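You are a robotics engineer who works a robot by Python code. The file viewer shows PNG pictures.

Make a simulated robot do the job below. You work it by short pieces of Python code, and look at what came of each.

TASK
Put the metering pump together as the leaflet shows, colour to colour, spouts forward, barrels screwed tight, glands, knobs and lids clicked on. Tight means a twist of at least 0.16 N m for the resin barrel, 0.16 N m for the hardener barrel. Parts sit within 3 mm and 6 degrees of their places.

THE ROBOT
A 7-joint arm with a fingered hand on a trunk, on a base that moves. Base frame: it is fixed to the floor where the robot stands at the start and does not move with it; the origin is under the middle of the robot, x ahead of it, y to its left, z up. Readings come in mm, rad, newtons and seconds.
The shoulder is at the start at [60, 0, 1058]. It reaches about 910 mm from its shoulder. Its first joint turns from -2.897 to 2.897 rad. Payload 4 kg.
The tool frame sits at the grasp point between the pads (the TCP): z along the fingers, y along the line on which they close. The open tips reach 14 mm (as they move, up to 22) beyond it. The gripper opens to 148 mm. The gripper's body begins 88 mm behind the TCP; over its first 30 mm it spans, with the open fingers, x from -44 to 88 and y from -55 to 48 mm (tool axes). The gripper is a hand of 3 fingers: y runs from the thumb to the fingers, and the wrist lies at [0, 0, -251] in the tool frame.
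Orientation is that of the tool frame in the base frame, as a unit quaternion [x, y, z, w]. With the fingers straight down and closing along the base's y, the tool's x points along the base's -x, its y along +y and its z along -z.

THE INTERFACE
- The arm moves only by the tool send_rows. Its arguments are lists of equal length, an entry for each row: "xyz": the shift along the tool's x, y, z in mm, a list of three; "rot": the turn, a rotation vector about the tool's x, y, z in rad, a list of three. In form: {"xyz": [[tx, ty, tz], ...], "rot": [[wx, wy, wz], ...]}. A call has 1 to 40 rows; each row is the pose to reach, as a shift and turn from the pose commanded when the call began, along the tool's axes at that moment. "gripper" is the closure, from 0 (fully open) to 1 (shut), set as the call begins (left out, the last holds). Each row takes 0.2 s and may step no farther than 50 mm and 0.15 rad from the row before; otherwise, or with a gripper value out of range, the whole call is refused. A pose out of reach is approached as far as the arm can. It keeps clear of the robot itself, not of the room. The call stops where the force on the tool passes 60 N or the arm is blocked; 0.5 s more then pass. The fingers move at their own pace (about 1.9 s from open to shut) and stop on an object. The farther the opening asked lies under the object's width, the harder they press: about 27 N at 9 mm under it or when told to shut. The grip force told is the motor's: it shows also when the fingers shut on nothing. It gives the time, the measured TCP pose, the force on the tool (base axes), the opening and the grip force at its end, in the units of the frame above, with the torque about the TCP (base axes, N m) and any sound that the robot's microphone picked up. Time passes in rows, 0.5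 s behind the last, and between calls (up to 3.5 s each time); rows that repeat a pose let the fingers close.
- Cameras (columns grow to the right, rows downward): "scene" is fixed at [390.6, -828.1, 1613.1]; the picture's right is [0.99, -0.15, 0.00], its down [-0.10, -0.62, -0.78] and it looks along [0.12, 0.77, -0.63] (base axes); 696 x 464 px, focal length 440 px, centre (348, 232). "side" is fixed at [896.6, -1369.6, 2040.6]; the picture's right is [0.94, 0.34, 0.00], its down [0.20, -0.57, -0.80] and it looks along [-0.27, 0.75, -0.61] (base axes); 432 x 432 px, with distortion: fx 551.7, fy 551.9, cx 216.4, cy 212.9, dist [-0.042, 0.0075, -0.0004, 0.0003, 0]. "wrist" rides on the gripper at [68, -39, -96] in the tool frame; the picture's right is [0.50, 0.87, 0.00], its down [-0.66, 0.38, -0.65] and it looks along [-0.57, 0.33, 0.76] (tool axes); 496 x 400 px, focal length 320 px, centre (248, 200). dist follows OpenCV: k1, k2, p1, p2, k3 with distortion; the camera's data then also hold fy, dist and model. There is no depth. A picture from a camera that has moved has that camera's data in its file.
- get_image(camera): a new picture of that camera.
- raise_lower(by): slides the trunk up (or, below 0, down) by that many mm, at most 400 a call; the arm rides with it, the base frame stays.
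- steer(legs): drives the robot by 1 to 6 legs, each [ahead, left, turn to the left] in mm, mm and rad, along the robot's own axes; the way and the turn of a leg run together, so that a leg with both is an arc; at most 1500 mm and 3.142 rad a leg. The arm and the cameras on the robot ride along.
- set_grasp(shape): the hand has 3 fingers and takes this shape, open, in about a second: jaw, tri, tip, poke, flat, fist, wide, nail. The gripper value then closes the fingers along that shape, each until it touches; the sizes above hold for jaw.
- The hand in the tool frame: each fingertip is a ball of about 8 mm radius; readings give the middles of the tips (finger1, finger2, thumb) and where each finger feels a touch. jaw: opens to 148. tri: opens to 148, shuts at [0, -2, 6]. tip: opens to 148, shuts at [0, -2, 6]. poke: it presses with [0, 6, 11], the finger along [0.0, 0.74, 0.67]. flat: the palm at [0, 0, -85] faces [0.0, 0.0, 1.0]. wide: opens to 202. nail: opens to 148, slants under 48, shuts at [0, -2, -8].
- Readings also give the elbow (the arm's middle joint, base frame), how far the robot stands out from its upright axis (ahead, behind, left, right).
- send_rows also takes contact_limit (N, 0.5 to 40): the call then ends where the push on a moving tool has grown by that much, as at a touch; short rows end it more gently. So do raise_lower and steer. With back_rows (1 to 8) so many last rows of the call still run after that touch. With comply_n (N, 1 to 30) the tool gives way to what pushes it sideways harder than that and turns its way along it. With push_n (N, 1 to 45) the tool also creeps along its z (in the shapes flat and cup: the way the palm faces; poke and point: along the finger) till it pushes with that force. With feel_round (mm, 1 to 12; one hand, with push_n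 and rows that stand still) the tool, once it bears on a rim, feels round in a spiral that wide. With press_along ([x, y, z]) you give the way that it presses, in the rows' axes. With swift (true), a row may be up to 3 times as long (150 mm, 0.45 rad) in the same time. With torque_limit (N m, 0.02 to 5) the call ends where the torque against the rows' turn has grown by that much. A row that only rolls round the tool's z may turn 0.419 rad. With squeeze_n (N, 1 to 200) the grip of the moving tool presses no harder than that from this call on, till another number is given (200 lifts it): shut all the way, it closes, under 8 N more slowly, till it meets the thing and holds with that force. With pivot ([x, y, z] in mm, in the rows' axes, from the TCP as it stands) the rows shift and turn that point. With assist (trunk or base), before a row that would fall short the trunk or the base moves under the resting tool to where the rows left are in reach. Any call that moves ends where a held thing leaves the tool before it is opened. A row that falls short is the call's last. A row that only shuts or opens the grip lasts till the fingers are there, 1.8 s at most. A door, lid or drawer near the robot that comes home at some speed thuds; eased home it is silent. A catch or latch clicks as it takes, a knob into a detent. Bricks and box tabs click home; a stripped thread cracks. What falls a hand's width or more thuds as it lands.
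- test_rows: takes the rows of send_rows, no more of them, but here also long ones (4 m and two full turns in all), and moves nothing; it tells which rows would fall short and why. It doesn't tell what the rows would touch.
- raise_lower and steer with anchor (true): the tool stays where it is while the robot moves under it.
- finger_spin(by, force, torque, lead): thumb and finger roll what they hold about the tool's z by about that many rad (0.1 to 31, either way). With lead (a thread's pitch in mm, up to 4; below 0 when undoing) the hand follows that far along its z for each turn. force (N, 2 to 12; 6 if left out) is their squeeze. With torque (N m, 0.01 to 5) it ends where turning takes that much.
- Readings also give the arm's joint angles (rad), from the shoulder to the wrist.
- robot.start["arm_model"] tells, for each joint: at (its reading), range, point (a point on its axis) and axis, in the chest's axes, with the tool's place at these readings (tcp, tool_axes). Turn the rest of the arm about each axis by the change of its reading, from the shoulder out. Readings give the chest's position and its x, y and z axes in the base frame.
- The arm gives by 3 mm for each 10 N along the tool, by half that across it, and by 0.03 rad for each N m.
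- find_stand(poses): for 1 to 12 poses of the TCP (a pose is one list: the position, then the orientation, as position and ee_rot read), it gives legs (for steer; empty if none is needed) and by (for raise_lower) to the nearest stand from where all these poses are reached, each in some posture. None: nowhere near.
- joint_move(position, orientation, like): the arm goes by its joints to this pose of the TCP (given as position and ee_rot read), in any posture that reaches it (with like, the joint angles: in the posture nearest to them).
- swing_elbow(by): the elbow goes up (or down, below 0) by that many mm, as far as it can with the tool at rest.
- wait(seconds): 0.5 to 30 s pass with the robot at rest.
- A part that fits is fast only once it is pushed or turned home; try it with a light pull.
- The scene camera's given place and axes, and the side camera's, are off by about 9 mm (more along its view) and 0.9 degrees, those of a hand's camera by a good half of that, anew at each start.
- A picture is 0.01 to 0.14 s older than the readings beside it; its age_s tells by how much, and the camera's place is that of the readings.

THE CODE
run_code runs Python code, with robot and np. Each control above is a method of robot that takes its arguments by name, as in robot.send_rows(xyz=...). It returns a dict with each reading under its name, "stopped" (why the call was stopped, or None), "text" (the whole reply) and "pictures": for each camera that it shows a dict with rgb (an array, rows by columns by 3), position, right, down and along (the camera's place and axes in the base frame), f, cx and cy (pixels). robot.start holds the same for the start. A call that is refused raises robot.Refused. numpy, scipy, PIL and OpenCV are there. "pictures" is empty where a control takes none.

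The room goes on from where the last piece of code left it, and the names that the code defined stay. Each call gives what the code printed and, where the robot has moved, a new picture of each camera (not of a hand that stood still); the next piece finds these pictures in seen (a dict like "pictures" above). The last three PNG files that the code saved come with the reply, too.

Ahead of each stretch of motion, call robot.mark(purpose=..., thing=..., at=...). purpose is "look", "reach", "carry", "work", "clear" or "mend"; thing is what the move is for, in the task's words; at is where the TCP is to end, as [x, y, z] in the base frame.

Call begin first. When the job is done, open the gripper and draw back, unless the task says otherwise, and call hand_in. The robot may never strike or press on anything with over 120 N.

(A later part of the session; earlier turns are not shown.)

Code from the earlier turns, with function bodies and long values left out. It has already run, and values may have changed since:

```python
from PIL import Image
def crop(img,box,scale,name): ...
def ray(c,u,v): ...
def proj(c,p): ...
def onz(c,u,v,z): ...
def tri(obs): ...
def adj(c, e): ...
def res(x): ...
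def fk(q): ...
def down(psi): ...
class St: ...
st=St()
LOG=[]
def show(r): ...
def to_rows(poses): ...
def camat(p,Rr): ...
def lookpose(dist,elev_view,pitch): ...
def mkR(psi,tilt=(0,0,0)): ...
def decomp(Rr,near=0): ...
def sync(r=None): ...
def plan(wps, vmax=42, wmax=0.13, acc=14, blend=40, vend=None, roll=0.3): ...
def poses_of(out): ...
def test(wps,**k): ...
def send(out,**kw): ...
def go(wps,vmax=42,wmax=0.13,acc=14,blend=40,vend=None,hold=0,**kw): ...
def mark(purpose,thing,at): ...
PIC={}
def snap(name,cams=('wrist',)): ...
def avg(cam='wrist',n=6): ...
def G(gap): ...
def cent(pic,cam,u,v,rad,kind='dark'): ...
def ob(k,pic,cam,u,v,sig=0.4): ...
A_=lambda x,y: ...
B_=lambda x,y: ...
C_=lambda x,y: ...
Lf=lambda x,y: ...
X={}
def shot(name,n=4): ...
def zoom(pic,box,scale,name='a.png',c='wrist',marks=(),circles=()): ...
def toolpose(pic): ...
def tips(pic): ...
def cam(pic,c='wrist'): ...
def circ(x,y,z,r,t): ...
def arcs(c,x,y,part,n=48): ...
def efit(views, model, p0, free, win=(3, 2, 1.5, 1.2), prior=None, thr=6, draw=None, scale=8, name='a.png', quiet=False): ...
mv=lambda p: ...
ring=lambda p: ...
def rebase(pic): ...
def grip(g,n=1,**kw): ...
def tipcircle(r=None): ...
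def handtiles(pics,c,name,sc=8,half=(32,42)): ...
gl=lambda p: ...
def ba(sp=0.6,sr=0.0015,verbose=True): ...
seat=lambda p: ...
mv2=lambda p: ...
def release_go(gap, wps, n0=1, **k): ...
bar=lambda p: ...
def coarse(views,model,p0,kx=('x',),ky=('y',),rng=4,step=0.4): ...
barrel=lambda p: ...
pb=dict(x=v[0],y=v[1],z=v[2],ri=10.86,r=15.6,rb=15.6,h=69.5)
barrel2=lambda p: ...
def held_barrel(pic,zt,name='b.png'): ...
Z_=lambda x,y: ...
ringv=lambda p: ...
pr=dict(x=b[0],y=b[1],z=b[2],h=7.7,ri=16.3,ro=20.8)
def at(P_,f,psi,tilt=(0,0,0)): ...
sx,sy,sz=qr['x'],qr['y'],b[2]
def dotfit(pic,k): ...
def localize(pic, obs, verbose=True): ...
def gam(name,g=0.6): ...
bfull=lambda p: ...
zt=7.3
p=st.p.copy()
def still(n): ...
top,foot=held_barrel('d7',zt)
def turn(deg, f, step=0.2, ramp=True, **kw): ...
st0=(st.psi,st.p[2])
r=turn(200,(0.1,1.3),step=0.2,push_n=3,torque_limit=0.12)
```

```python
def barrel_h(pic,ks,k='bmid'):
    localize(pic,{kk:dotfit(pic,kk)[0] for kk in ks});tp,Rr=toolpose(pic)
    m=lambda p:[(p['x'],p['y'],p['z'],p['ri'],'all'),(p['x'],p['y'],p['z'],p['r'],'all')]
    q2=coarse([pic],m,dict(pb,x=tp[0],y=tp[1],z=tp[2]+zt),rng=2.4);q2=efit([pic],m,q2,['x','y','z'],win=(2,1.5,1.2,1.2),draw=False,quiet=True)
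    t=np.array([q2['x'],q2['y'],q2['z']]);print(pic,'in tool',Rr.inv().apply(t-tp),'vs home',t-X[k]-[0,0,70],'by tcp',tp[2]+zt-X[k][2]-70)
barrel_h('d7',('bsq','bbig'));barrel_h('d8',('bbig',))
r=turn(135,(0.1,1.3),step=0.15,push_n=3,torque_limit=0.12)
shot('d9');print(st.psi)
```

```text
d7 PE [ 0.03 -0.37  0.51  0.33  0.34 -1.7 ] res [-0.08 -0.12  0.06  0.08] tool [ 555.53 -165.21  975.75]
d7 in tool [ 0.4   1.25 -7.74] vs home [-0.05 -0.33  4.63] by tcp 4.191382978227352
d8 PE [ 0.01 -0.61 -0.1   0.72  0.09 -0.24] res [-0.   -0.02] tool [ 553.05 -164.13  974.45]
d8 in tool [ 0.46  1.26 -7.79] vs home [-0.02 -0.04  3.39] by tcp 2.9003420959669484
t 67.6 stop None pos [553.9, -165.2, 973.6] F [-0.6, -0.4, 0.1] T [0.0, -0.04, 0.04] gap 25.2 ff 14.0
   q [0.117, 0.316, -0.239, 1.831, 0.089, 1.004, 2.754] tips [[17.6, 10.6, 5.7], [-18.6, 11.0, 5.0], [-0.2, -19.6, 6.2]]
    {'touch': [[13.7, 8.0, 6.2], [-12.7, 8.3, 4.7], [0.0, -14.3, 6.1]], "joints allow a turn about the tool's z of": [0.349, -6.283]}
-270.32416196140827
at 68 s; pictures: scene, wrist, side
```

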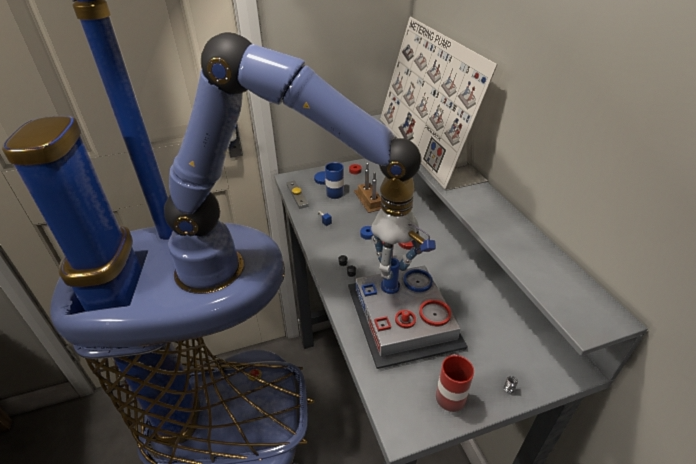

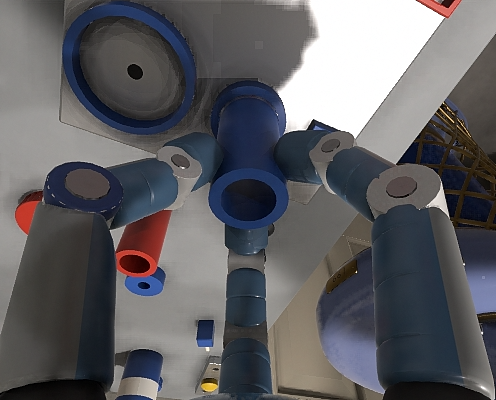

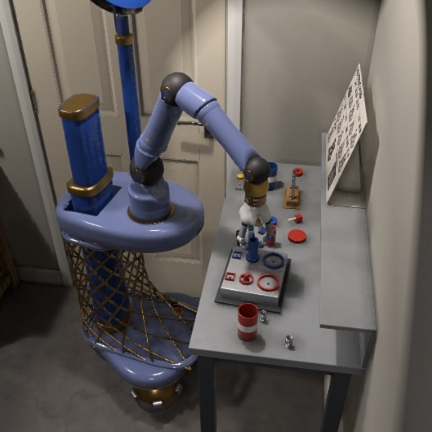

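```python
barrel_h('d9',('bbig',))
```

```text
d9 PE [-0.12  0.75  0.66 -0.83 -0.39 -0.86] res [-0.05  0.04] tool [ 555.33 -164.86  974.47]
d9 in tool [ 0.27  1.03 -8.06] vs home [ 0.01 -0.44  3.67] by tcp 2.918419188713301
at 68 s; pictures: none, as the robot has not moved
```

```python
def ringobs(pic,k):
    x,y,z=X[k];m=lambda p:[(p['x'],p['y'],p['z']+7.7,20.8,(-100,100)),(p['x'],p['y'],p['z'],20.8,(-40,40))]
    q=coarse([pic],m,dict(x=x,y=y,z=z),rng=1.6);q=efit([pic],m,q,['x','y'],win=(1.5,1.2),draw=False,quiet=True);return proj(cam(pic),[q['x'],q['y'],z])
def barrel_h(pic,ks,k='bmid'):
    obs={kk:dotfit(pic,kk)[0] for kk in ks};obs[k]=ringobs(pic,k);localize(pic,obs);tp,Rr=toolpose(pic)
    m=lambda p:[(p['x'],p['y'],p['z'],p['ri'],'all'),(p['x'],p['y'],p['z'],p['r'],'all')]
    q2=coarse([pic],m,dict(pb,x=tp[0],y=tp[1],z=tp[2]+zt),rng=2.4);q2=efit([pic],m,q2,['x','y','z'],win=(2,1.5,1.2,1.2),draw=False,quiet=True)
    t=np.array([q2['x'],q2['y'],q2['z']]);print(pic,'in tool',Rr.inv().apply(t-tp),'vs home',t-X[k]-[0,0,70],'by tcp',tp[2]+zt-X[k][2]-70)
for pic in('d7','d8','d9'): barrel_h(pic,('bbig',))
def tiles(items,name='a.png',g=0.6):
    T=[]
    for pic,c,box,sc in items:
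        im=Image.fromarray(PIC[pic][c]['rgb']).crop(box);T.append(np.array(im.resize((int(im.width*sc),int(im.height*sc)),Image.BICUBIC)))
    h=max(t.shape[0] for t in T);im=np.concatenate([np.pad(t,((0,h-t.shape[0]),(0,4),(0,0))) for t in T],1);Image.fromarray((255*(im/255.)**g).astype(np.uint8)).save(name)
tiles([(p_,'wrist',(228,72,268,112),12) for p_ in('d7','d8','d9')])
tiles([(p_,'scene',(375,255,410,300),14) for p_ in('d7','d8','d9')],'b.png')
```

```text
d7 PE [-0.01 -0.2   0.5   0.14  0.02  0.22] res [ 0.1  -0.04 -0.12  0.02] tool [ 555.6  -165.07  975.87]
d7 in tool [ 0.41  1.23 -7.77] vs home [ 0.03 -0.2   4.79] by tcp 4.320769318826478
d8 PE [-0.   -0.51 -0.17  0.46  0.43 -1.19] res [-0.02 -0.12  0.02  0.12] tool [ 553.07 -164.19  974.59]
d8 in tool [ 0.47  1.26 -7.8 ] vs home [-0.01 -0.09  3.54] by tcp 3.0412685912143615
d9 PE [-0.25  0.67  0.95 -1.01 -0.69 -0.27] res [ 0.03 -0.01 -0.1   0.04] tool [ 555.4  -164.65  974.22]
d9 in tool [ 0.27  1.03 -8.06] vs home [ 0.08 -0.25  3.43] by tcp 2.666938403588574
at 68 s; pictures: a.png, b.png
```

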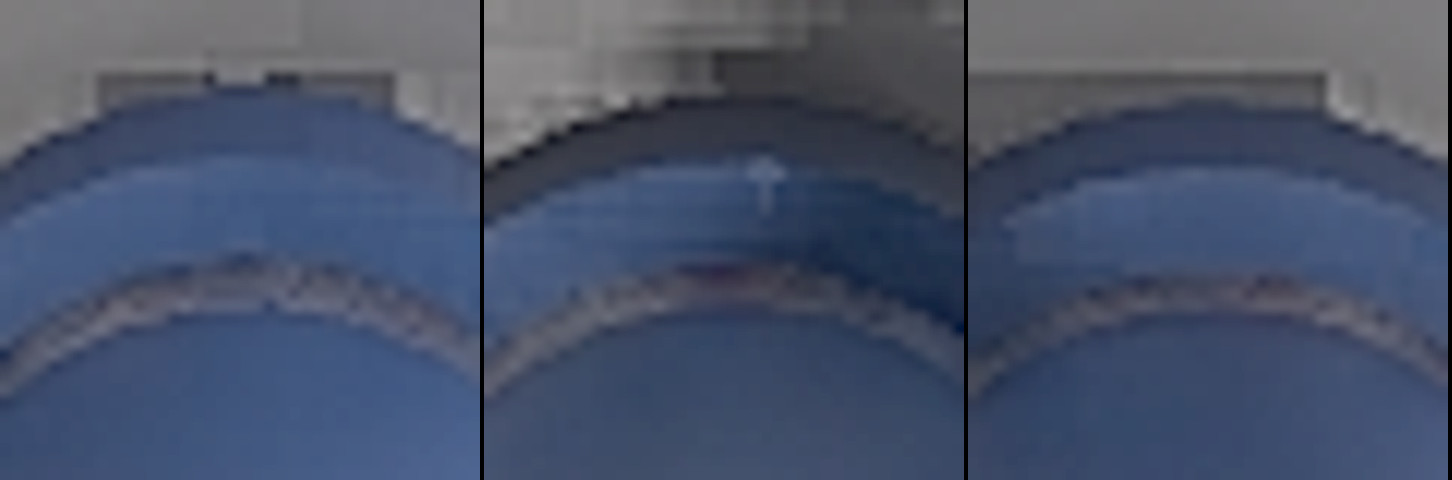

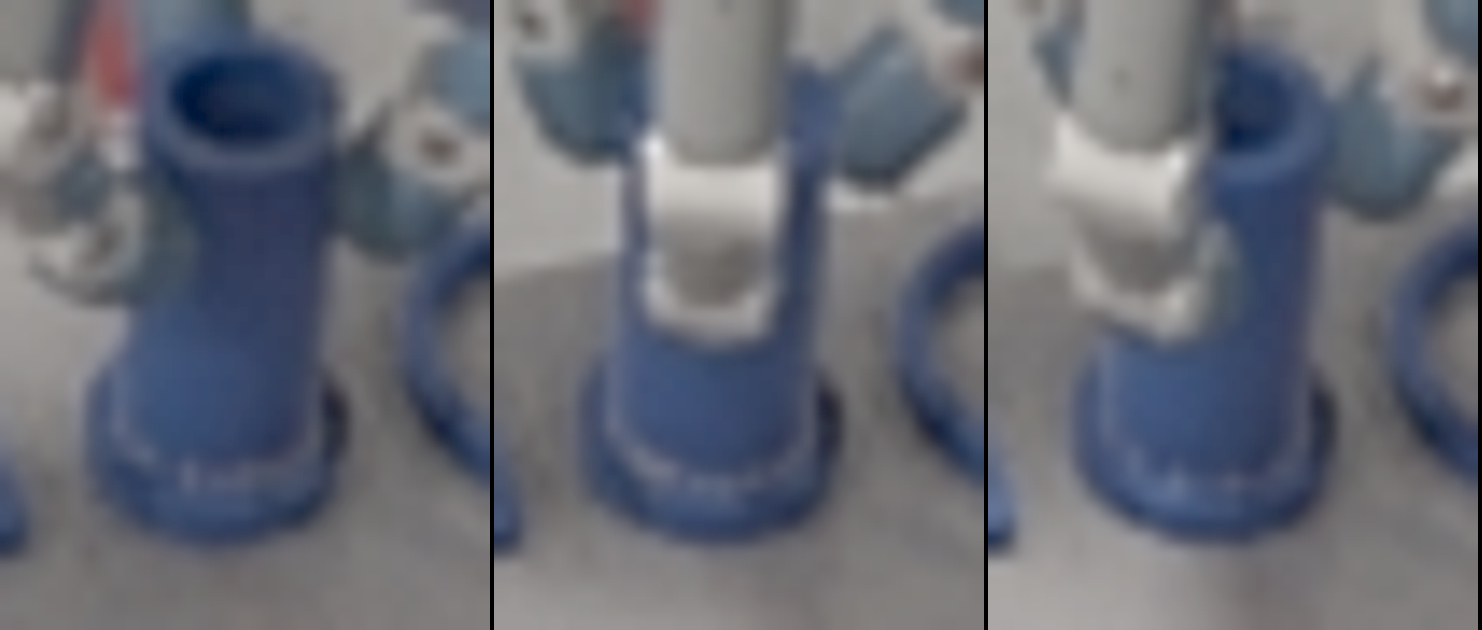

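```python
def roll_back(deg,gap):
    tot=np.radians(deg);n=3
    while True:
        k=np.arange(n)+1;v=np.minimum(np.minimum(0.14*k,0.14*(n+1-k)),0.40)
        if v.sum()>=tot: break
        n+=1
    a=np.r_[0,np.cumsum(v)*tot/v.sum()]
    r=robot.send_rows(xyz=[[0,0,0]]*len(a),rot=[[0,0,float(-x)] for x in a],gripper=G(gap));st.last=r;LOG.append(r)
    st.psi+=deg;sync(r);show(r);return r
r=roll_back(335,46)
r=grip(1.0,squeeze_n=14)
print(tipcircle(),st.psi)
shot('d10');barrel_h('d10',('bbig','bsq'))
```

```text
t 72.7 stop None pos [553.2, -165.3, 972.5] F [-0.5, -0.5, 0.4] T [-0.01, 0.02, -0.01] gap 44.7 ff 0.0
   q [0.949, 0.408, 0.789, 1.829, -0.332, 1.047, -2.735] tips [[26.9, 15.4, 5.6], [-27.0, 14.6, 6.5], [0.6, -31.1, 5.3]]
    {"joints allow a turn about the tool's z of": [6.109, -0.873]}
t 74.8 stop None pos [553.7, -165.7, 972.2] F [-0.3, -0.3, -0.1] T [-0.02, -0.02, -0.03] gap 26.7 ff 10.0
   q [0.949, 0.408, 0.787, 1.827, -0.332, 1.047, -2.731] tips [[18.0, 10.5, 4.7], [-19.2, 10.7, 6.0], [0.1, -20.5, 5.7]]
    {'mean force': [0.37, -0.35, -0.01], 'touch': [[13.9, 8.0, 5.2], [-14.0, 8.8, 6.4], [-1.1, -14.1, 6.3]], "joints allow a turn about the tool's z of": [6.109, -0.873]}
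(array([-0.65,  0.6 ]), np.float64(13.116587707188607)) 64.93359890671412
d10 PE [ 0.48  0.75 -1.05 -0.51  0.17 -0.4 ] res [-0.09  0.    0.14 -0.03 -0.09  0.07] tool [ 555.32 -165.71  972.45]
d10 in tool [-0.25  1.24 -9.47] vs home [ 0.07 -0.27  3.07] by tcp 0.8935042642526696
at 75 s; pictures: scene, wrist, side
```

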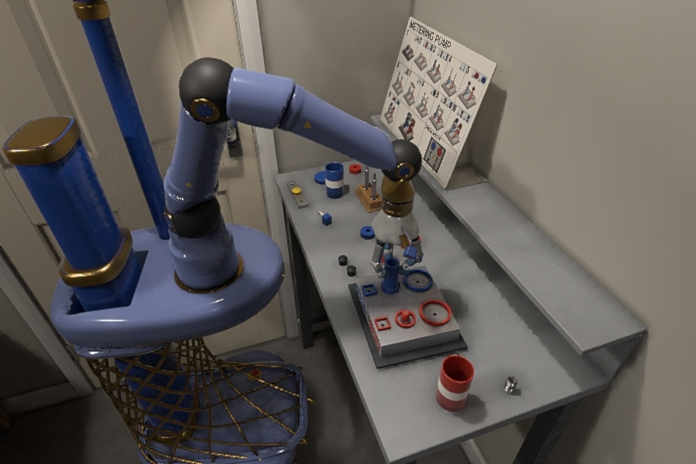

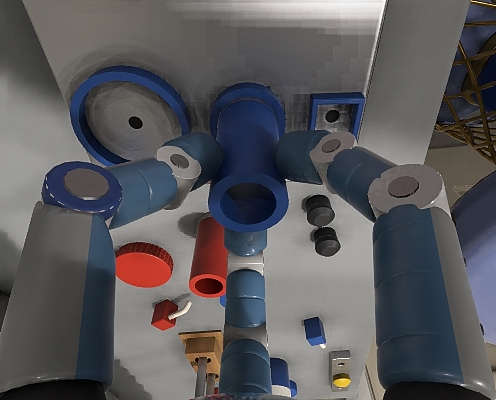

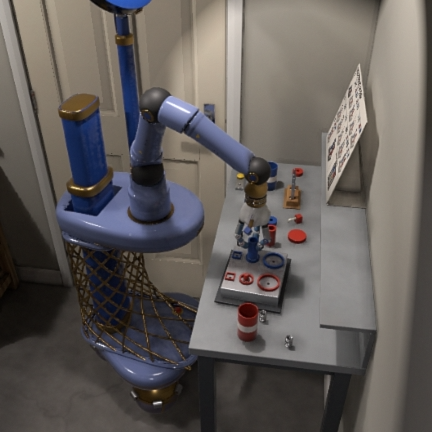

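```python
sync()
r=turn(335,(-0.2,1.2),step=0.17,push_n=3,torque_limit=0.12)
print(st.psi)
shot('d11')
```

```text
t 82.5 stop None pos [554.7, -164.0, 970.3] F [0.2, -0.7, 2.1] T [0.01, 0.01, 0.05] gap 26.5 ff 9.8
   q [0.044, 0.328, -0.326, 1.836, 0.12, 0.995, 2.724] tips [[18.2, 10.4, 5.2], [-18.9, 10.1, 4.8], [0.1, -19.8, 6.8]]
    {'touch': [[14.2, 7.9, 5.1], [-14.3, 7.8, 5.4], [0.6, -14.4, 6.0]], "joints allow a turn about the tool's z of": [0.349, -6.283]}
-270.16208130496295
at 82 s; pictures: scene, wrist, side
```

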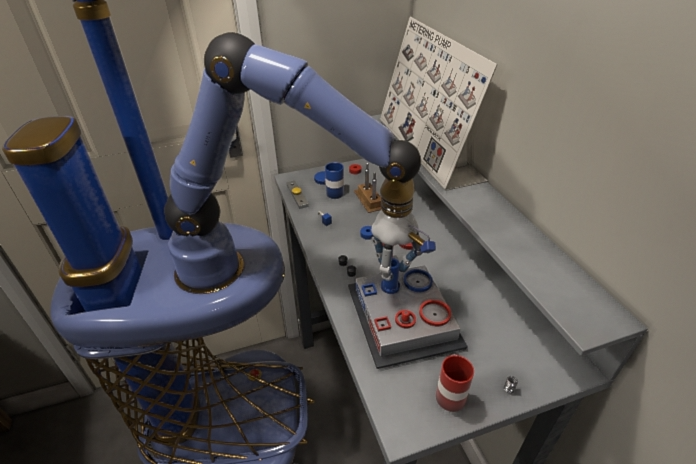

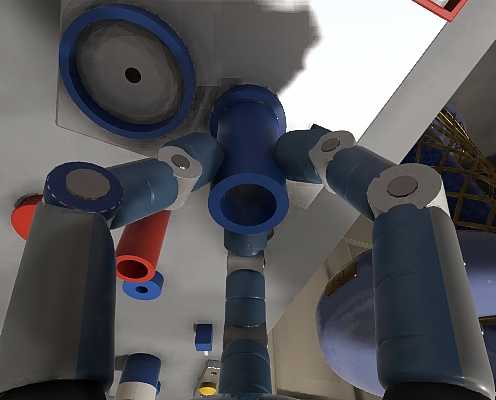

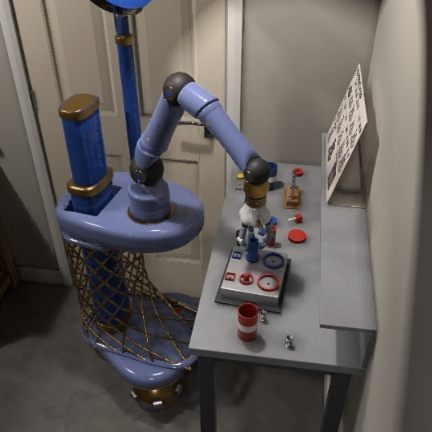

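```python
barrel_h('d11',('bbig',))
tiles([(p_,'wrist',(228,72,268,112),9) for p_ in('d7','d9','d10','d11')])
tiles([(p_,'scene',(375,255,410,300),11) for p_ in('d7','d9','d10','d11')],'b.png')
```

```text
d11 PE [-0.05  0.38  0.13 -0.21 -0.4   0.59] res [-0.01 -0.07 -0.01  0.07] tool [ 555.54 -164.84  970.2 ]
d11 in tool [ -0.17   1.26 -10.33] vs home [-0.01  0.07  1.67] by tcp -1.354561009160193
at 82 s; pictures: a.png, b.png
```

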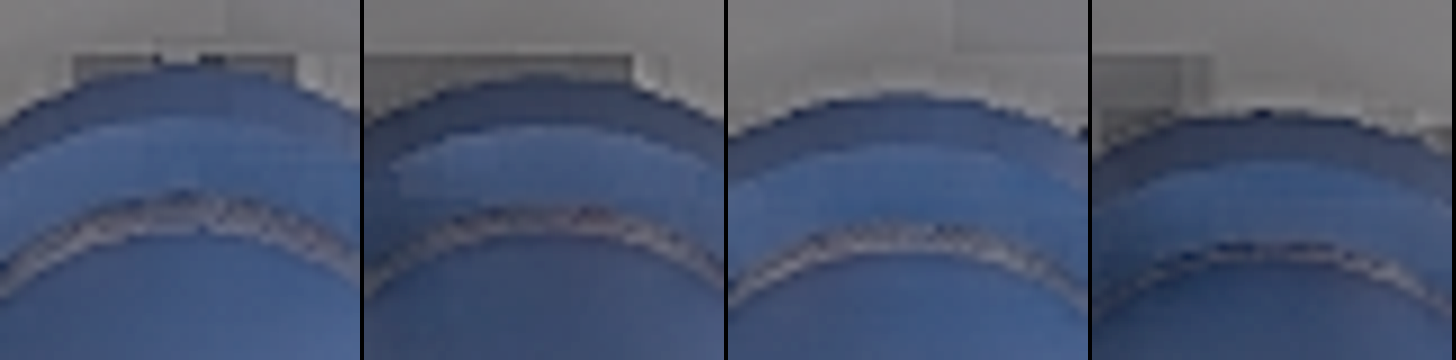

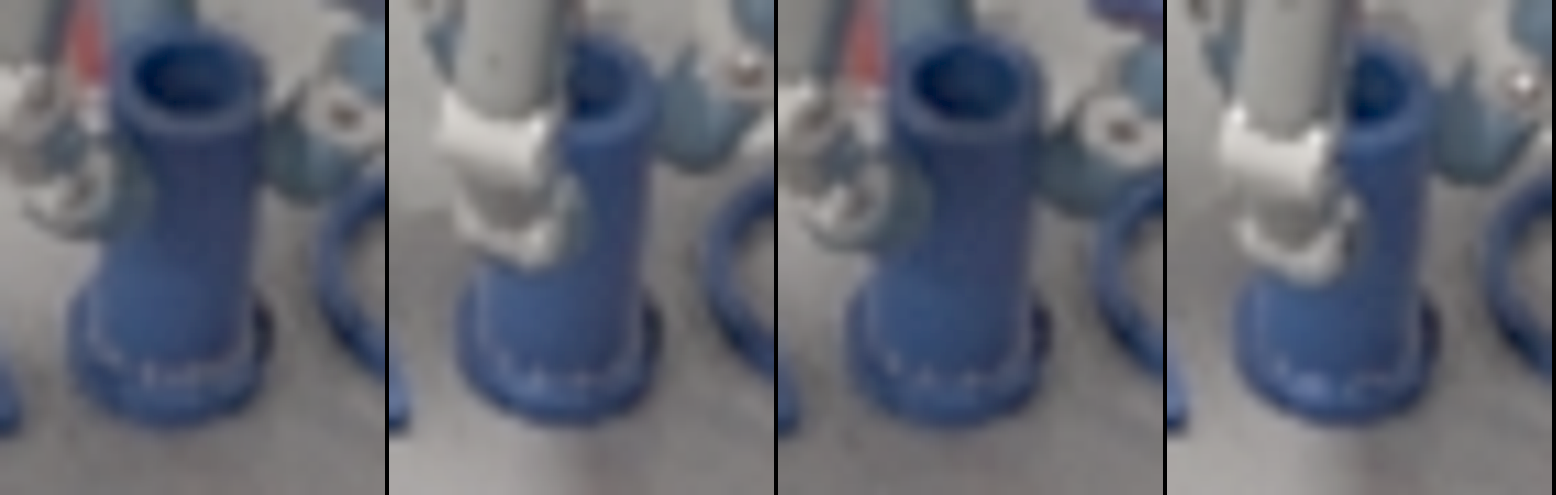

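```python
r=roll_back(335,44)
r=grip(1.0,squeeze_n=14)
sync()
r=turn(335,(-0.2,1.2),step=0.15,push_n=2,torque_limit=0.10)
print(st.psi,r['text'])
shot('d12')
```

```text
t 87.3 stop None pos [553.6, -164.7, 968.8] F [-0.1, -0.5, 0.3] T [0.01, 0.01, 0.0] gap 43.2 ff 0.0
   q [0.867, 0.386, 0.681, 1.836, -0.281, 1.023, -2.78] tips [[26.5, 14.6, 6.1], [-25.7, 14.5, 6.4], [0.6, -30.3, 5.9]]
    {"joints allow a turn about the tool's z of": [6.283, -0.873]}
t 88.8 stop None pos [554.0, -165.2, 968.4] F [-0.3, -0.8, -0.4] T [-0.01, 0.0, -0.02] gap 25.9 ff 9.8
   q [0.867, 0.387, 0.679, 1.834, -0.281, 1.021, -2.775] tips [[17.8, 10.2, 6.0], [-18.3, 10.9, 6.3], [0.1, -20.0, 5.9]]
    {'mean force': [0.01, -0.2, 0.1], 'touch': [[14.4, 8.0, 6.3], [-14.8, 9.2, 6.1], [-1.4, -14.9, 7.0]], "joints allow a turn about the tool's z of": [6.283, -0.873]}
t 97.3 stop None pos [553.3, -165.2, 965.7] F [0.8, -0.5, 1.3] T [0.01, -0.04, 0.06] gap 26.0 ff 10.4
   q [-0.024, 0.342, -0.412, 1.841, 0.159, 0.991, 2.691] tips [[17.8, 10.2, 6.0], [-17.1, 10.1, 4.9], [0.1, -20.0, 5.9]]
    {'touch': [[13.6, 8.3, 5.2], [-14.1, 7.2, 5.3], [-0.6, -15.6, 6.1]], "joints allow a turn about the tool's z of": [0.349, -6.283]}
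-270.0809834204585 time_s: 97.3
position: [553.3, -165.2, 965.7]
ee_rot: [-0.707, 0.708, 0.0, -0.001]
ft_force: [0.8, -0.5, 1.3]
torque: [0.01, -0.04, 0.06]
finger_gap: 26.0
finger_force: 10.4
shape: jaw
fingertips: [[17.8, 10.2, 6.0], [-17.1, 10.1, 4.9], [0.1, -20.0, 5.9]]
touch: [[13.6, 8.3, 5.2], [-14.1, 7.2, 5.3], [-0.6, -15.6, 6.1]]
joint angles: [-0.024, 0.342, -0.412, 1.841, 0.159, 0.991, 2.691]
elbow: [294.2, -40.9, 1366.7]
joints allow a turn about the tool's z of: [0.349, -6.283]
trunk travel left (down, up): [-493.0, 97.0]
robot x, y, heading: [82.6, -33.1, -0.003]
stands out: [532.0, 334.0, 320.0, 294.0]
chest position: [86.5, -31.1, 1057.8]
chest axes: [[1.0, -0.0001, -0.0001], [0.0001, 1.0, 0.0], [0.0001, 0.0, 1.0]]
at 97 s; pictures: scene, wrist, side
```

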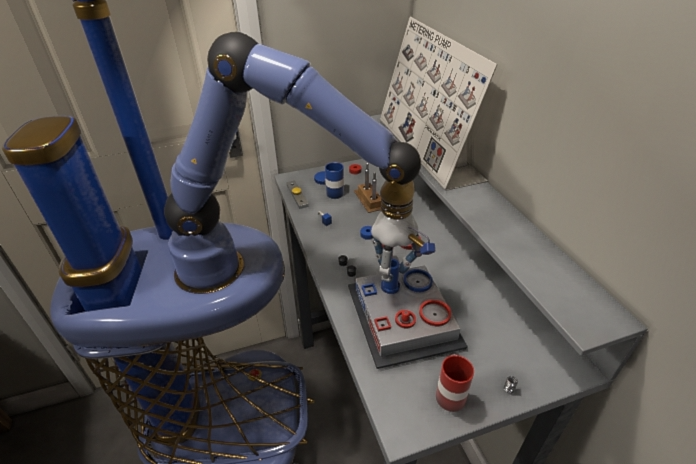

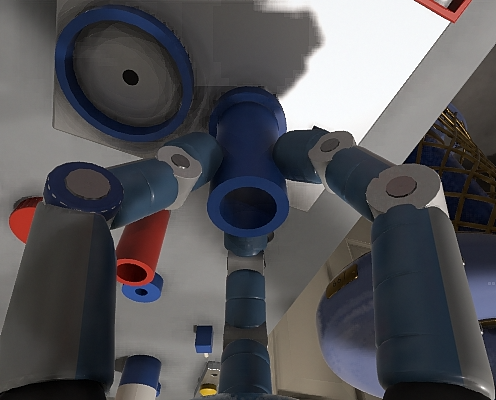

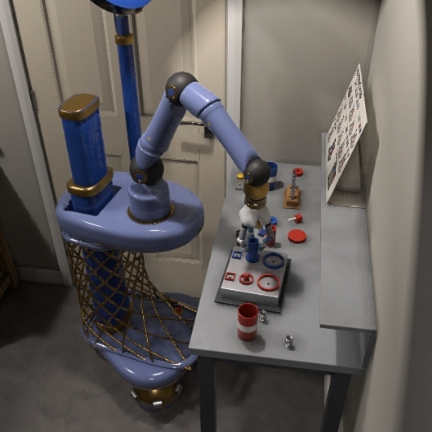

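```python
zt=12
barrel_h('d12',('bbig',))
tiles([(p_,'wrist',(228,72,268,112),9) for p_ in('d7','d9','d11','d12')])
tiles([(p_,'scene',(375,255,410,300),11) for p_ in('d7','d9','d11','d12')],'b.png')
```

```text
d12 PE [ 0.56  0.3   0.69 -0.45 -0.27  0.89] res [-0.01 -0.12 -0.04  0.15] tool [ 555.45 -164.93  966.83]
d12 in tool [ -0.08   1.04 -12.43] vs home [ 0.16 -0.16  0.41] by tcp -0.023671924867244343
at 97 s; pictures: a.png, b.png
```

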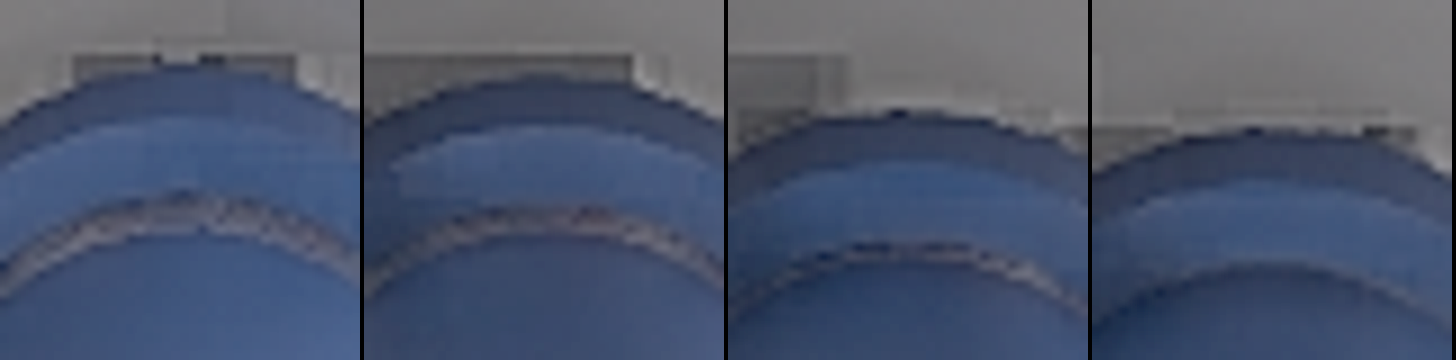

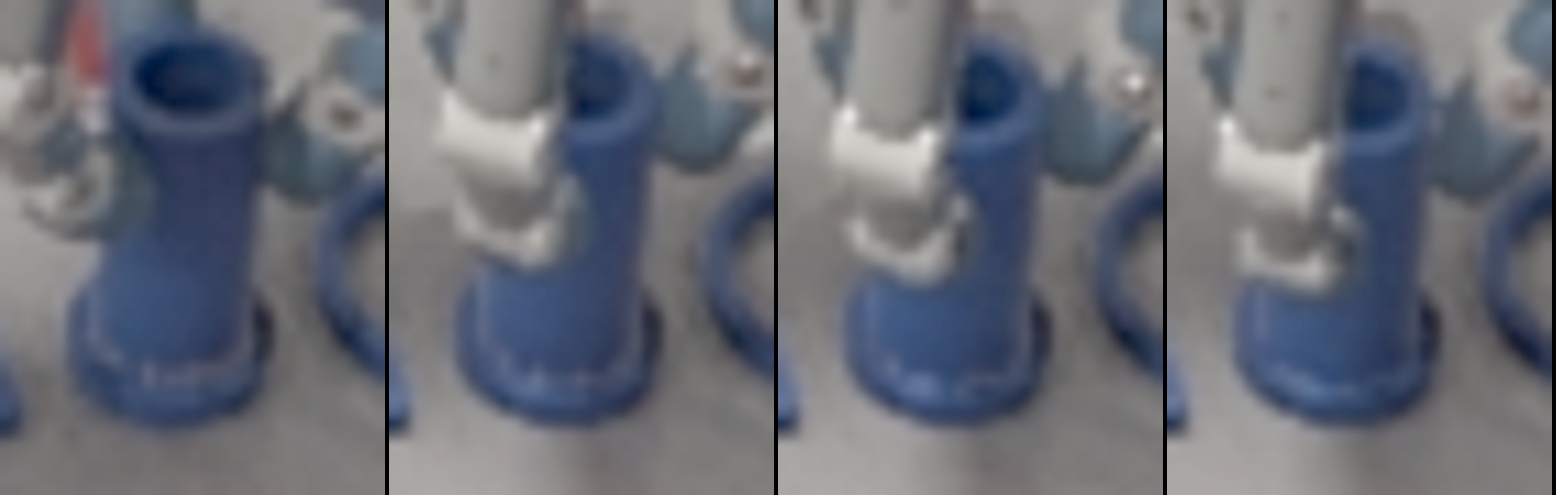

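```python
r=roll_back(335,44)
r=grip(1.0,squeeze_n=18)
sync();ps0=st.psi
r=turn(220,(-0.1,1.1),step=0.10,torque_limit=0.12)
print(ps0-st.psi,r['text'])
shot('d13')
```

```text
t 102.1 stop None pos [553.9, -165.2, 966.2] F [-0.7, -0.2, 1.2] T [-0.02, 0.01, -0.03] gap 44.7 ff 0.0
   q [0.815, 0.374, 0.611, 1.841, -0.253, 1.007, -2.803] tips [[26.3, 15.2, 6.1], [-26.3, 14.9, 6.0], [-0.8, -30.2, 6.4]]
    {"joints allow a turn about the tool's z of": [6.283, -0.873]}
t 103.6 stop None pos [553.9, -165.2, 965.8] F [0.2, -0.3, -0.1] T [0.06, 0.0, -0.03] gap 27.9 ff 12.6
   q [0.813, 0.374, 0.609, 1.841, -0.253, 1.005, -2.798] tips [[17.7, 11.2, 5.0], [-19.4, 11.1, 4.7], [-0.3, -20.2, 5.2]]
    {'mean force': [0.16, -0.35, 0.07], 'touch': [[13.6, 7.6, 5.3], [-15.0, 9.2, 3.9], [-1.4, -15.3, 5.0]], "joints allow a turn about the tool's z of": [6.283, -0.873]}
t 107.3 stop stopped in row 16: the torque grew by the amount asked; the commanded pose is now the measured one pos [553.9, -165.6, 965.8] F [-0.2, -0.2, 0.7] T [-0.03, 0.02, 0.07] gap 27.9 ff 17.8
   q [0.604, 0.335, 0.349, 1.845, -0.14, 0.986, -1.566] tips [[19.2, 8.3, 4.8], [-17.9, 10.7, 4.7], [-0.3, -20.2, 5.2]]
    {'touch': [[13.9, 7.4, 5.1], [-13.5, 9.2, 5.2], [0.4, -14.8, 5.3]], "joints allow a turn about the tool's z of": [4.887, -2.269], 'stopped in row 16': 'the torque grew by the amount asked; the commanded pose is now the measured one'}
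76.270955468736 time_s: 107.3
position: [553.9, -165.6, 965.8]
ee_rot: [0.101, 0.995, -0.003, 0.0]
ft_force: [-0.2, -0.2, 0.7]
torque: [-0.03, 0.02, 0.07]
finger_gap: 27.9
finger_force: 17.8
shape: jaw
fingertips: [[19.2, 8.3, 4.8], [-17.9, 10.7, 4.7], [-0.3, -20.2, 5.2]]
touch: [[13.9, 7.4, 5.1], [-13.5, 9.2, 5.2], [0.4, -14.8, 5.3]]
joint angles: [0.604, 0.335, 0.349, 1.845, -0.14, 0.986, -1.566]
elbow: [271.9, -104.2, 1363.4]
joints allow a turn about the tool's z of: [4.887, -2.269]
trunk travel left (down, up): [-493.0, 97.0]
robot x, y, heading: [82.6, -33.1, -0.003]
stands out: [530.0, 334.0, 320.0, 294.0]
chest position: [86.5, -31.1, 1057.2]
chest axes: [[1.0, 0.0, 0.0], [0.0, 1.0, 0.0], [0.0, 0.0, 1.0]]
stopped in row 16: the torque grew by the amount asked; the commanded pose is now the measured one
at 107 s; pictures: scene, wrist, side
```

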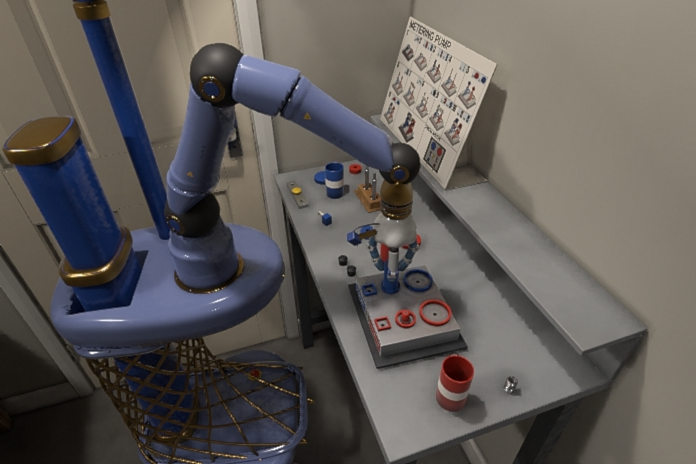

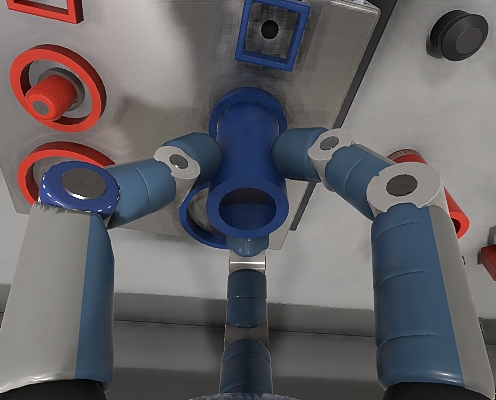

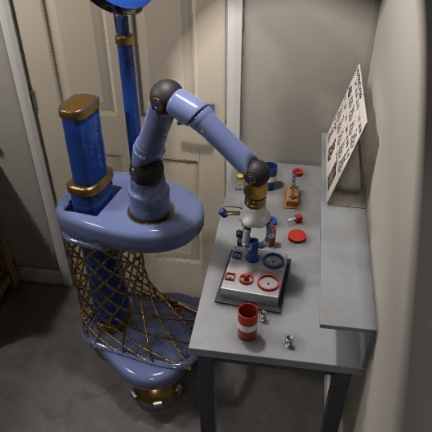

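```python
def twist(rad,step=0.02,lim=0.2):
    n=int(round(rad/step));a=np.arange(1,n+1)*step
    r=robot.send_rows(xyz=[[0,0,0]]*n,rot=[[0,0,float(x)] for x in a],torque_limit=lim);st.last=r;LOG.append(r);sync(r);show(r);print('   psi',st.psi);return r
print(st.psi)
r=twist(0.12,lim=0.18)
```

```text
-11.592201309253452
t 110.2 stop None pos [553.7, -165.6, 965.7] F [0.4, -0.3, -0.4] T [0.0, -0.01, 0.26] gap 27.9 ff 18.0
   q [0.585, 0.333, 0.326, 1.843, -0.134, 0.988, -1.452] tips [[17.5, 9.7, 4.9], [-18.2, 11.1, 4.8], [-0.3, -20.2, 5.2]]
    {'touch': [[13.7, 6.6, 5.9], [-12.7, 7.9, 5.1], [0.5, -15.0, 5.3]], "joints allow a turn about the tool's z of": [5.411, -2.269]}
   psi -18.302792035321332
at 110 s; pictures: scene, wrist, side
```

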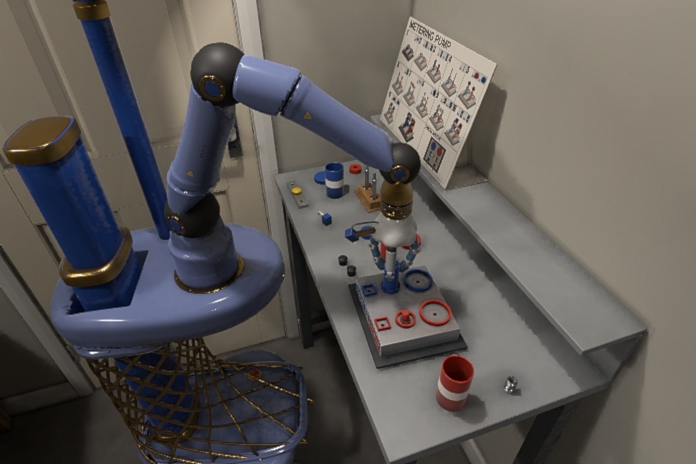

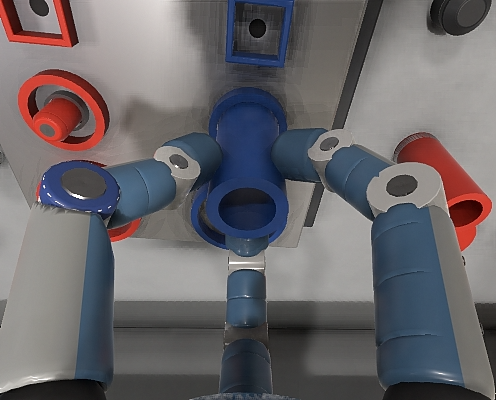

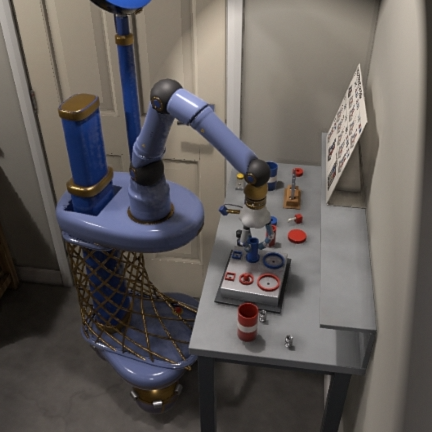

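```python
r=robot.wait(seconds=0.5);show(r);st.last=r
if r['torque'][2]<0.2: r=twist(0.04,lim=0.1)
barrel_h('d13',('bsq',))
p=st.p.copy();v=X['rbarrel'];print(v)
mark('clear','blue barrel',[p[0],p[1],1010])
r=grip(G(46))
mark('reach','red barrel',[v[0],v[1],v[2]-6])
r=go([([p[0],p[1],1020],st.psi+4,(0,0,0)),([v[0],v[1],1020],15),([v[0],v[1],v[2]+32],20)],blend=[18,35],vend=5)
shot('e1');tp,Rr=toolpose('e1');print(tp,decomp(Rr))
q=coarse(['e1'],lambda p:barrel(p)[:2],dict(pb,x=v[0],y=v[1],z=930.4))
q=efit(['e1'],barrel,q,['x','y'],win=(2,1.5,1.2),name='b.png')
q2=efit(['e1'],barrel,q,['x','y','z'],win=(2,1.5,1.2),draw=False)
```

```text
t 110.7 stop None pos [553.7, -165.6, 965.7] F [0.6, -0.4, 0.2] T [0.01, -0.01, 0.25] gap 27.9 ff 18.6
   q [0.585, 0.333, 0.326, 1.843, -0.134, 0.988, -1.452] tips [[17.5, 9.7, 4.9], [-18.2, 11.1, 4.8], [-0.3, -20.2, 5.2]]
    {'mean force': [0.47, -0.32, 0.47], 'touch': [[13.7, 7.4, 5.0], [-13.6, 8.3, 5.2], [0.1, -15.3, 4.9]]}
d13 PE [-0.05  0.21 -0.8  -0.29  0.56 -0.78] res [-0.1  -0.07  0.12  0.09] tool [ 554.14 -165.55  965.27]
d13 in tool [  0.34   0.49 -13.58] vs home [-0.37 -0.27 -0.  ] by tcp -1.5846548170560482
[572.84 -30.95 930.11]
t 112.0 stop None pos [552.8, -165.5, 963.6] F [0.9, -0.6, -0.1] T [-0.02, 0.01, -0.02] gap 47.3 ff 0.0
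   q [0.583, 0.335, 0.325, 1.845, -0.134, 0.986, -1.445] tips [[26.4, 15.7, 6.1], [-27.2, 15.2, 4.4], [-0.3, -30.0, 4.7]]
    {'mean force': [0.24, 0.08, 0.49], "joints allow a turn about the tool's z of": [5.411, -2.269]}
t 114.4 stop None pos [574.1, -30.4, 960.6] F [0.4, -0.1, -0.7] T [0.01, 0.02, 0.02] gap 46.7 ff 0.1
   q [0.41, 0.358, 0.499, 1.854, -0.202, 0.983, -1.735] tips [[26.4, 15.7, 6.1], [-26.5, 14.7, 5.6], [-0.3, -30.0, 4.7]]
    {"joints allow a turn about the tool's z of": [5.061, -1.92]}
[575.06 -31.4  960.32] (np.float64(19.40695902437765), array([0., 0., 0.]))
{'x': 573.84, 'y': -31.29} n 110 med 0.17
{'x': 574.13, 'y': -30.92, 'z': 929.59} n 111 med 0.18
at 114 s; pictures: scene, wrist, side, b.png
```

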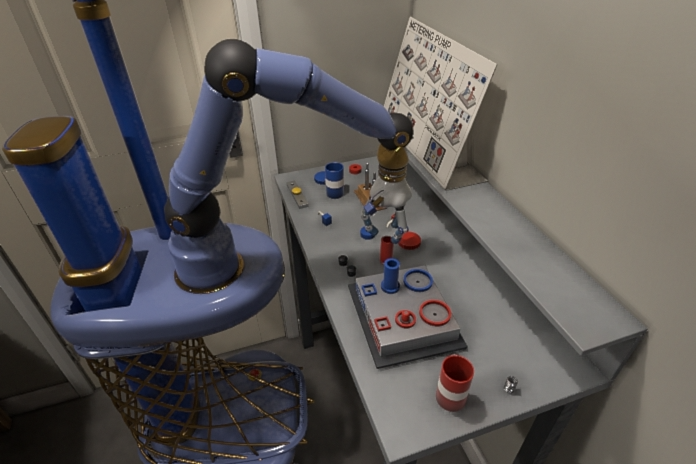

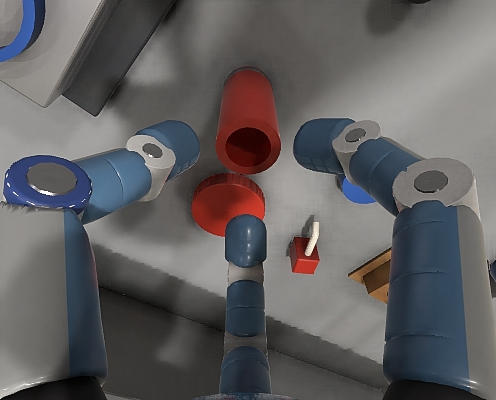

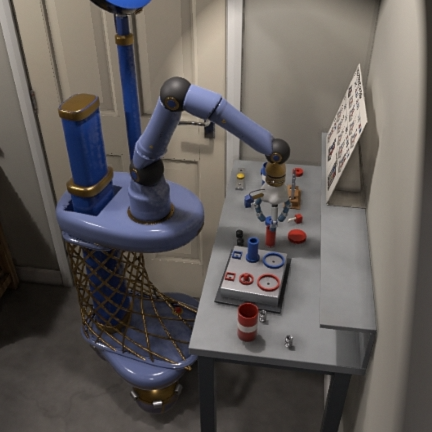

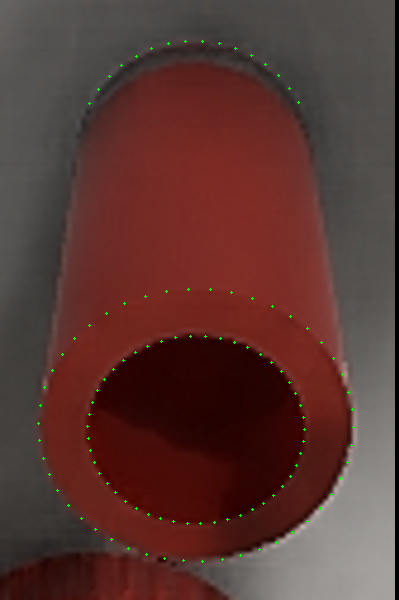

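```python
def rebase_p(pic): st.p=toolpose(pic)[0].copy()
rebase_p('e1');tgt=[(q['x']+q2['x'])/2,(q['y']+q2['y'])/2,930-6]
r=go([(tgt,)],vmax=16,acc=8,vend=4,gripper=G(42))
r=grip(1.0,squeeze_n=14)
shot('e2')
def topfit(pic,z0):
    tp,Rr=toolpose(pic);m=lambda p:[(p['x'],p['y'],p['z'],p['ri'],'all'),(p['x'],p['y'],p['z'],p['r'],'all')]
    q2=coarse([pic],m,dict(pb,x=tp[0],y=tp[1],z=tp[2]+z0),rng=2.4);q2=efit([pic],m,q2,['x','y','z'],win=(2,1.5,1.2,1.2),draw=False,quiet=True)
    return Rr.inv().apply(np.array([q2['x'],q2['y'],q2['z']])-tp)
t_=topfit('e2',7);zt=-t_[2];print(t_,toolpose('e2')[0])
ok=24<r['finger_gap']<33 and all(t is not None for t in r.get('touch',[None]))
if ok:
    b=X['rmid'];p=st.p.copy();zh=b[2]+70-zt
    mark('carry','red barrel',[b[0],b[1],zh+4.5])
    r=go([([p[0],p[1],1068],22),([b[0],b[1],1068],54),([b[0],b[1],zh+29],54)],blend=[45,30],vend=5)
    shot('e3');localize('e3',{k:dotfit('e3',k)[0] for k in('rsq','rbig')})
    zt=-topfit('e3',zt)[2];print(zt)
    top,foot=held_barrel('e3',zt)
    qr=efit(['e3'],ringv,dict(pr,x=b[0],y=b[1],z=b[2]),['x','y'],win=(2,1.2),name='a.png')
    print('need',np.array([qr['x'],qr['y'],b[2]])-foot)
```

```text
t 115.7 stop None pos [573.7, -29.6, 926.1] F [0.3, 0.8, 0.2] T [-0.01, 0.01, -0.03] gap 41.7 ff 0.0
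   q [0.389, 0.414, 0.478, 1.897, -0.241, 0.89, -1.702] tips [[24.8, 14.2, 6.5], [-25.1, 13.9, 6.4], [0.2, -28.2, 5.9]]
    {"joints allow a turn about the tool's z of": [5.76, -1.92]}
t 116.8 stop None pos [573.7, -29.9, 925.7] F [1.5, 0.1, 0.0] T [0.01, -0.01, 0.0] gap 27.4 ff 13.9
   q [0.389, 0.414, 0.478, 1.899, -0.241, 0.888, -1.702] tips [[19.2, 10.7, 4.7], [-17.3, 11.3, 6.3], [0.8, -20.6, 5.4]]
    {'mean force': [-0.04, 0.05, 0.12], 'touch': [[14.7, 8.7, 5.3], [-12.0, 7.7, 5.7], [-0.7, -15.1, 6.3]], "joints allow a turn about the tool's z of": [5.76, -1.92]}
[ 1.87  0.28 -6.04] [574.68 -29.36 926.09]
t 119.7 stop None pos [563.1, -260.8, 1002.2] F [0.0, 0.3, -1.5] T [-0.03, 0.03, 0.02] gap 27.4 ff 14.2
   q [0.822, 0.428, 0.426, 1.6, -0.188, 1.154, -2.859] tips [[19.2, 10.7, 4.7], [-17.2, 9.7, 5.7], [0.8, -20.6, 5.4]]
    {'touch': [[15.1, 8.3, 5.2], [-12.5, 8.3, 5.4], [-1.2, -15.9, 5.3]], "joints allow a turn about the tool's z of": [6.283, -0.175]}
e3 PE [ 0.09 -0.1  -0.   -0.63  1.28 -1.76] res [-0.07 -0.11  0.11  0.15] tool [ 562.53 -259.44 1001.98]
6.064303944042071
{'x': 561.82, 'y': -260.5, 'xb': 562.32, 'yb': -260.24} n 85 med 0.14
top [-0.72 -1.06  6.06] foot [ -0.21  -0.8  -63.94] tool [ 1.27 -0.06 -6.07] [ 0.87 -0.21 63.93]
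{'x': 565.5, 'y': -260.06} n 60 med 0.15
need [  3.17   0.17 -29.18]
at 120 s; pictures: scene, wrist, side, b.png, a.png
```

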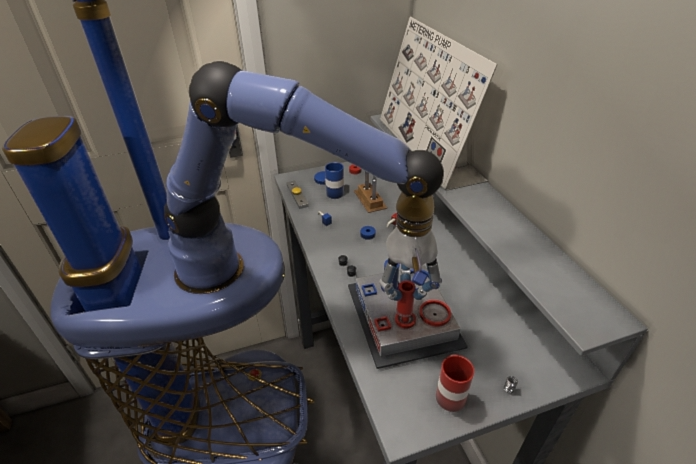

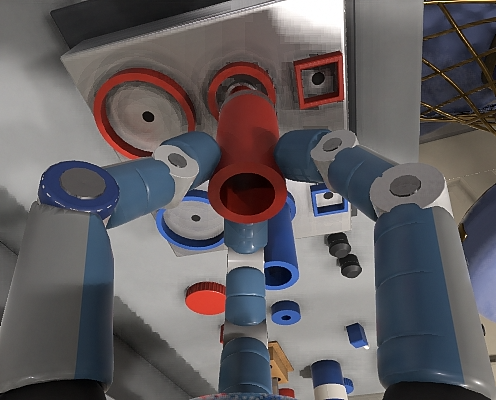

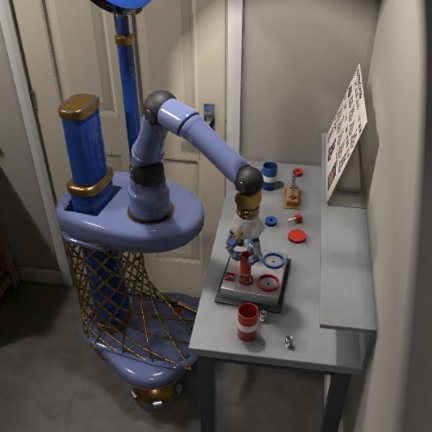

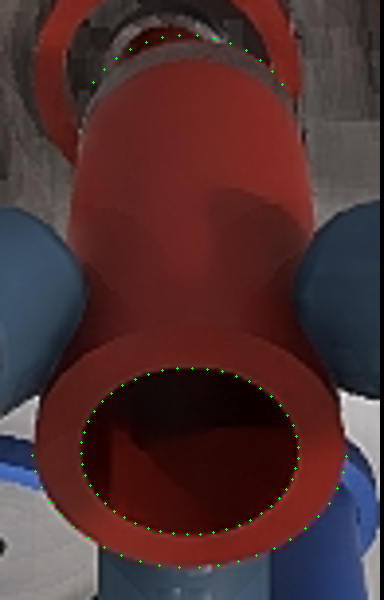

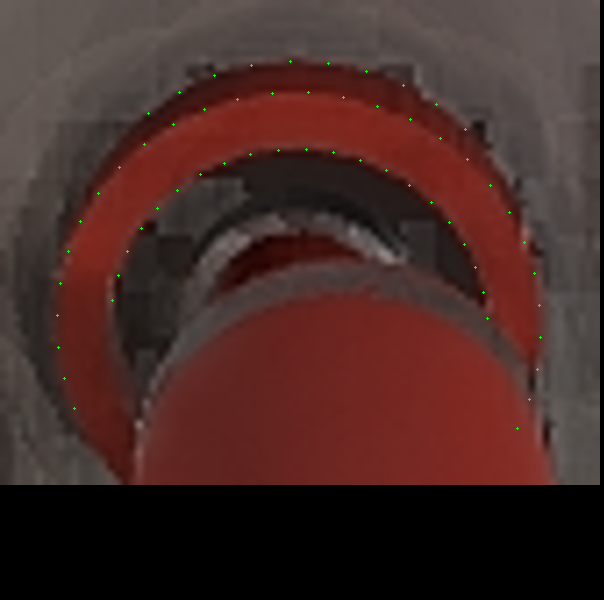

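```python
band=lambda p:[(p['x'],p['y'],p['z']-p['hb'],p['r'],(-60,60))]
for pic,qq in(('e1',q2),('d1',None)):
    tp,Rr=toolpose(pic)
    if qq is None:
        qq=efit([pic],barrel,dict(pb),['x','y','z'],win=(2,1.5,1.2),draw=False)
    qb=efit([pic],band,dict(qq,hb=63),['hb'],win=(1.5,1.2),draw=False)
HB=qb['hb']
def held_barrel(pic,zt,name='b.png'):
    tp,Rr=toolpose(pic);t=tp+Rr.apply(topfit(pic,zt))
    m=lambda p:[(p['x'],p['y'],p['z']-HB,p['r'],(-65,65))]
    q=efit([pic],m,dict(pb,x=t[0],y=t[1],z=t[2]),['x','y'],win=(2.2,1.5,1.2),name=name,quiet=True)
    foot=t+(np.array([q['x'],q['y'],t[2]-HB])-t)*70/HB
    print('tool top',Rr.inv().apply(t-tp),'foot',Rr.inv().apply(foot-tp));return t,foot
for pic in('d3','d4','d6','d7'): top,foot=held_barrel(pic,7.4);print(pic,foot-[554.28,-164.93,908.85])
top,foot=held_barrel('e3',zt);need=np.array([qr['x'],qr['y'],b[2]])-foot;print(need)
```

```text
{'hb': 62.42} n 15 med 0.13
{'x': 545.05, 'y': -413.58, 'z': 928.87} n 111 med 0.13
{'hb': 62.82} n 14 med 0.11
tool top [ 0.75  0.78 -7.24] foot [ 0.17  1.25 62.76]
d3 [-1.33 -0.38 30.9 ]
tool top [ 0.21  0.65 -7.27] foot [ 0.73  1.38 62.73]
d4 [-0.53 -1.15  7.64]
tool top [ 0.08  0.63 -6.97] foot [ 0.53  1.52 63.03]
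d6 [0.08 0.2  7.3 ]
tool top [ 0.41  1.23 -7.77] foot [ 0.06  1.45 62.23]
d7 [0.02 0.26 4.79]
tool top [ 1.26 -0.06 -6.06] foot [ 0.71  0.54 63.94]
[  3.68  -0.4  -29.18]
at 120 s; pictures: b.png
```

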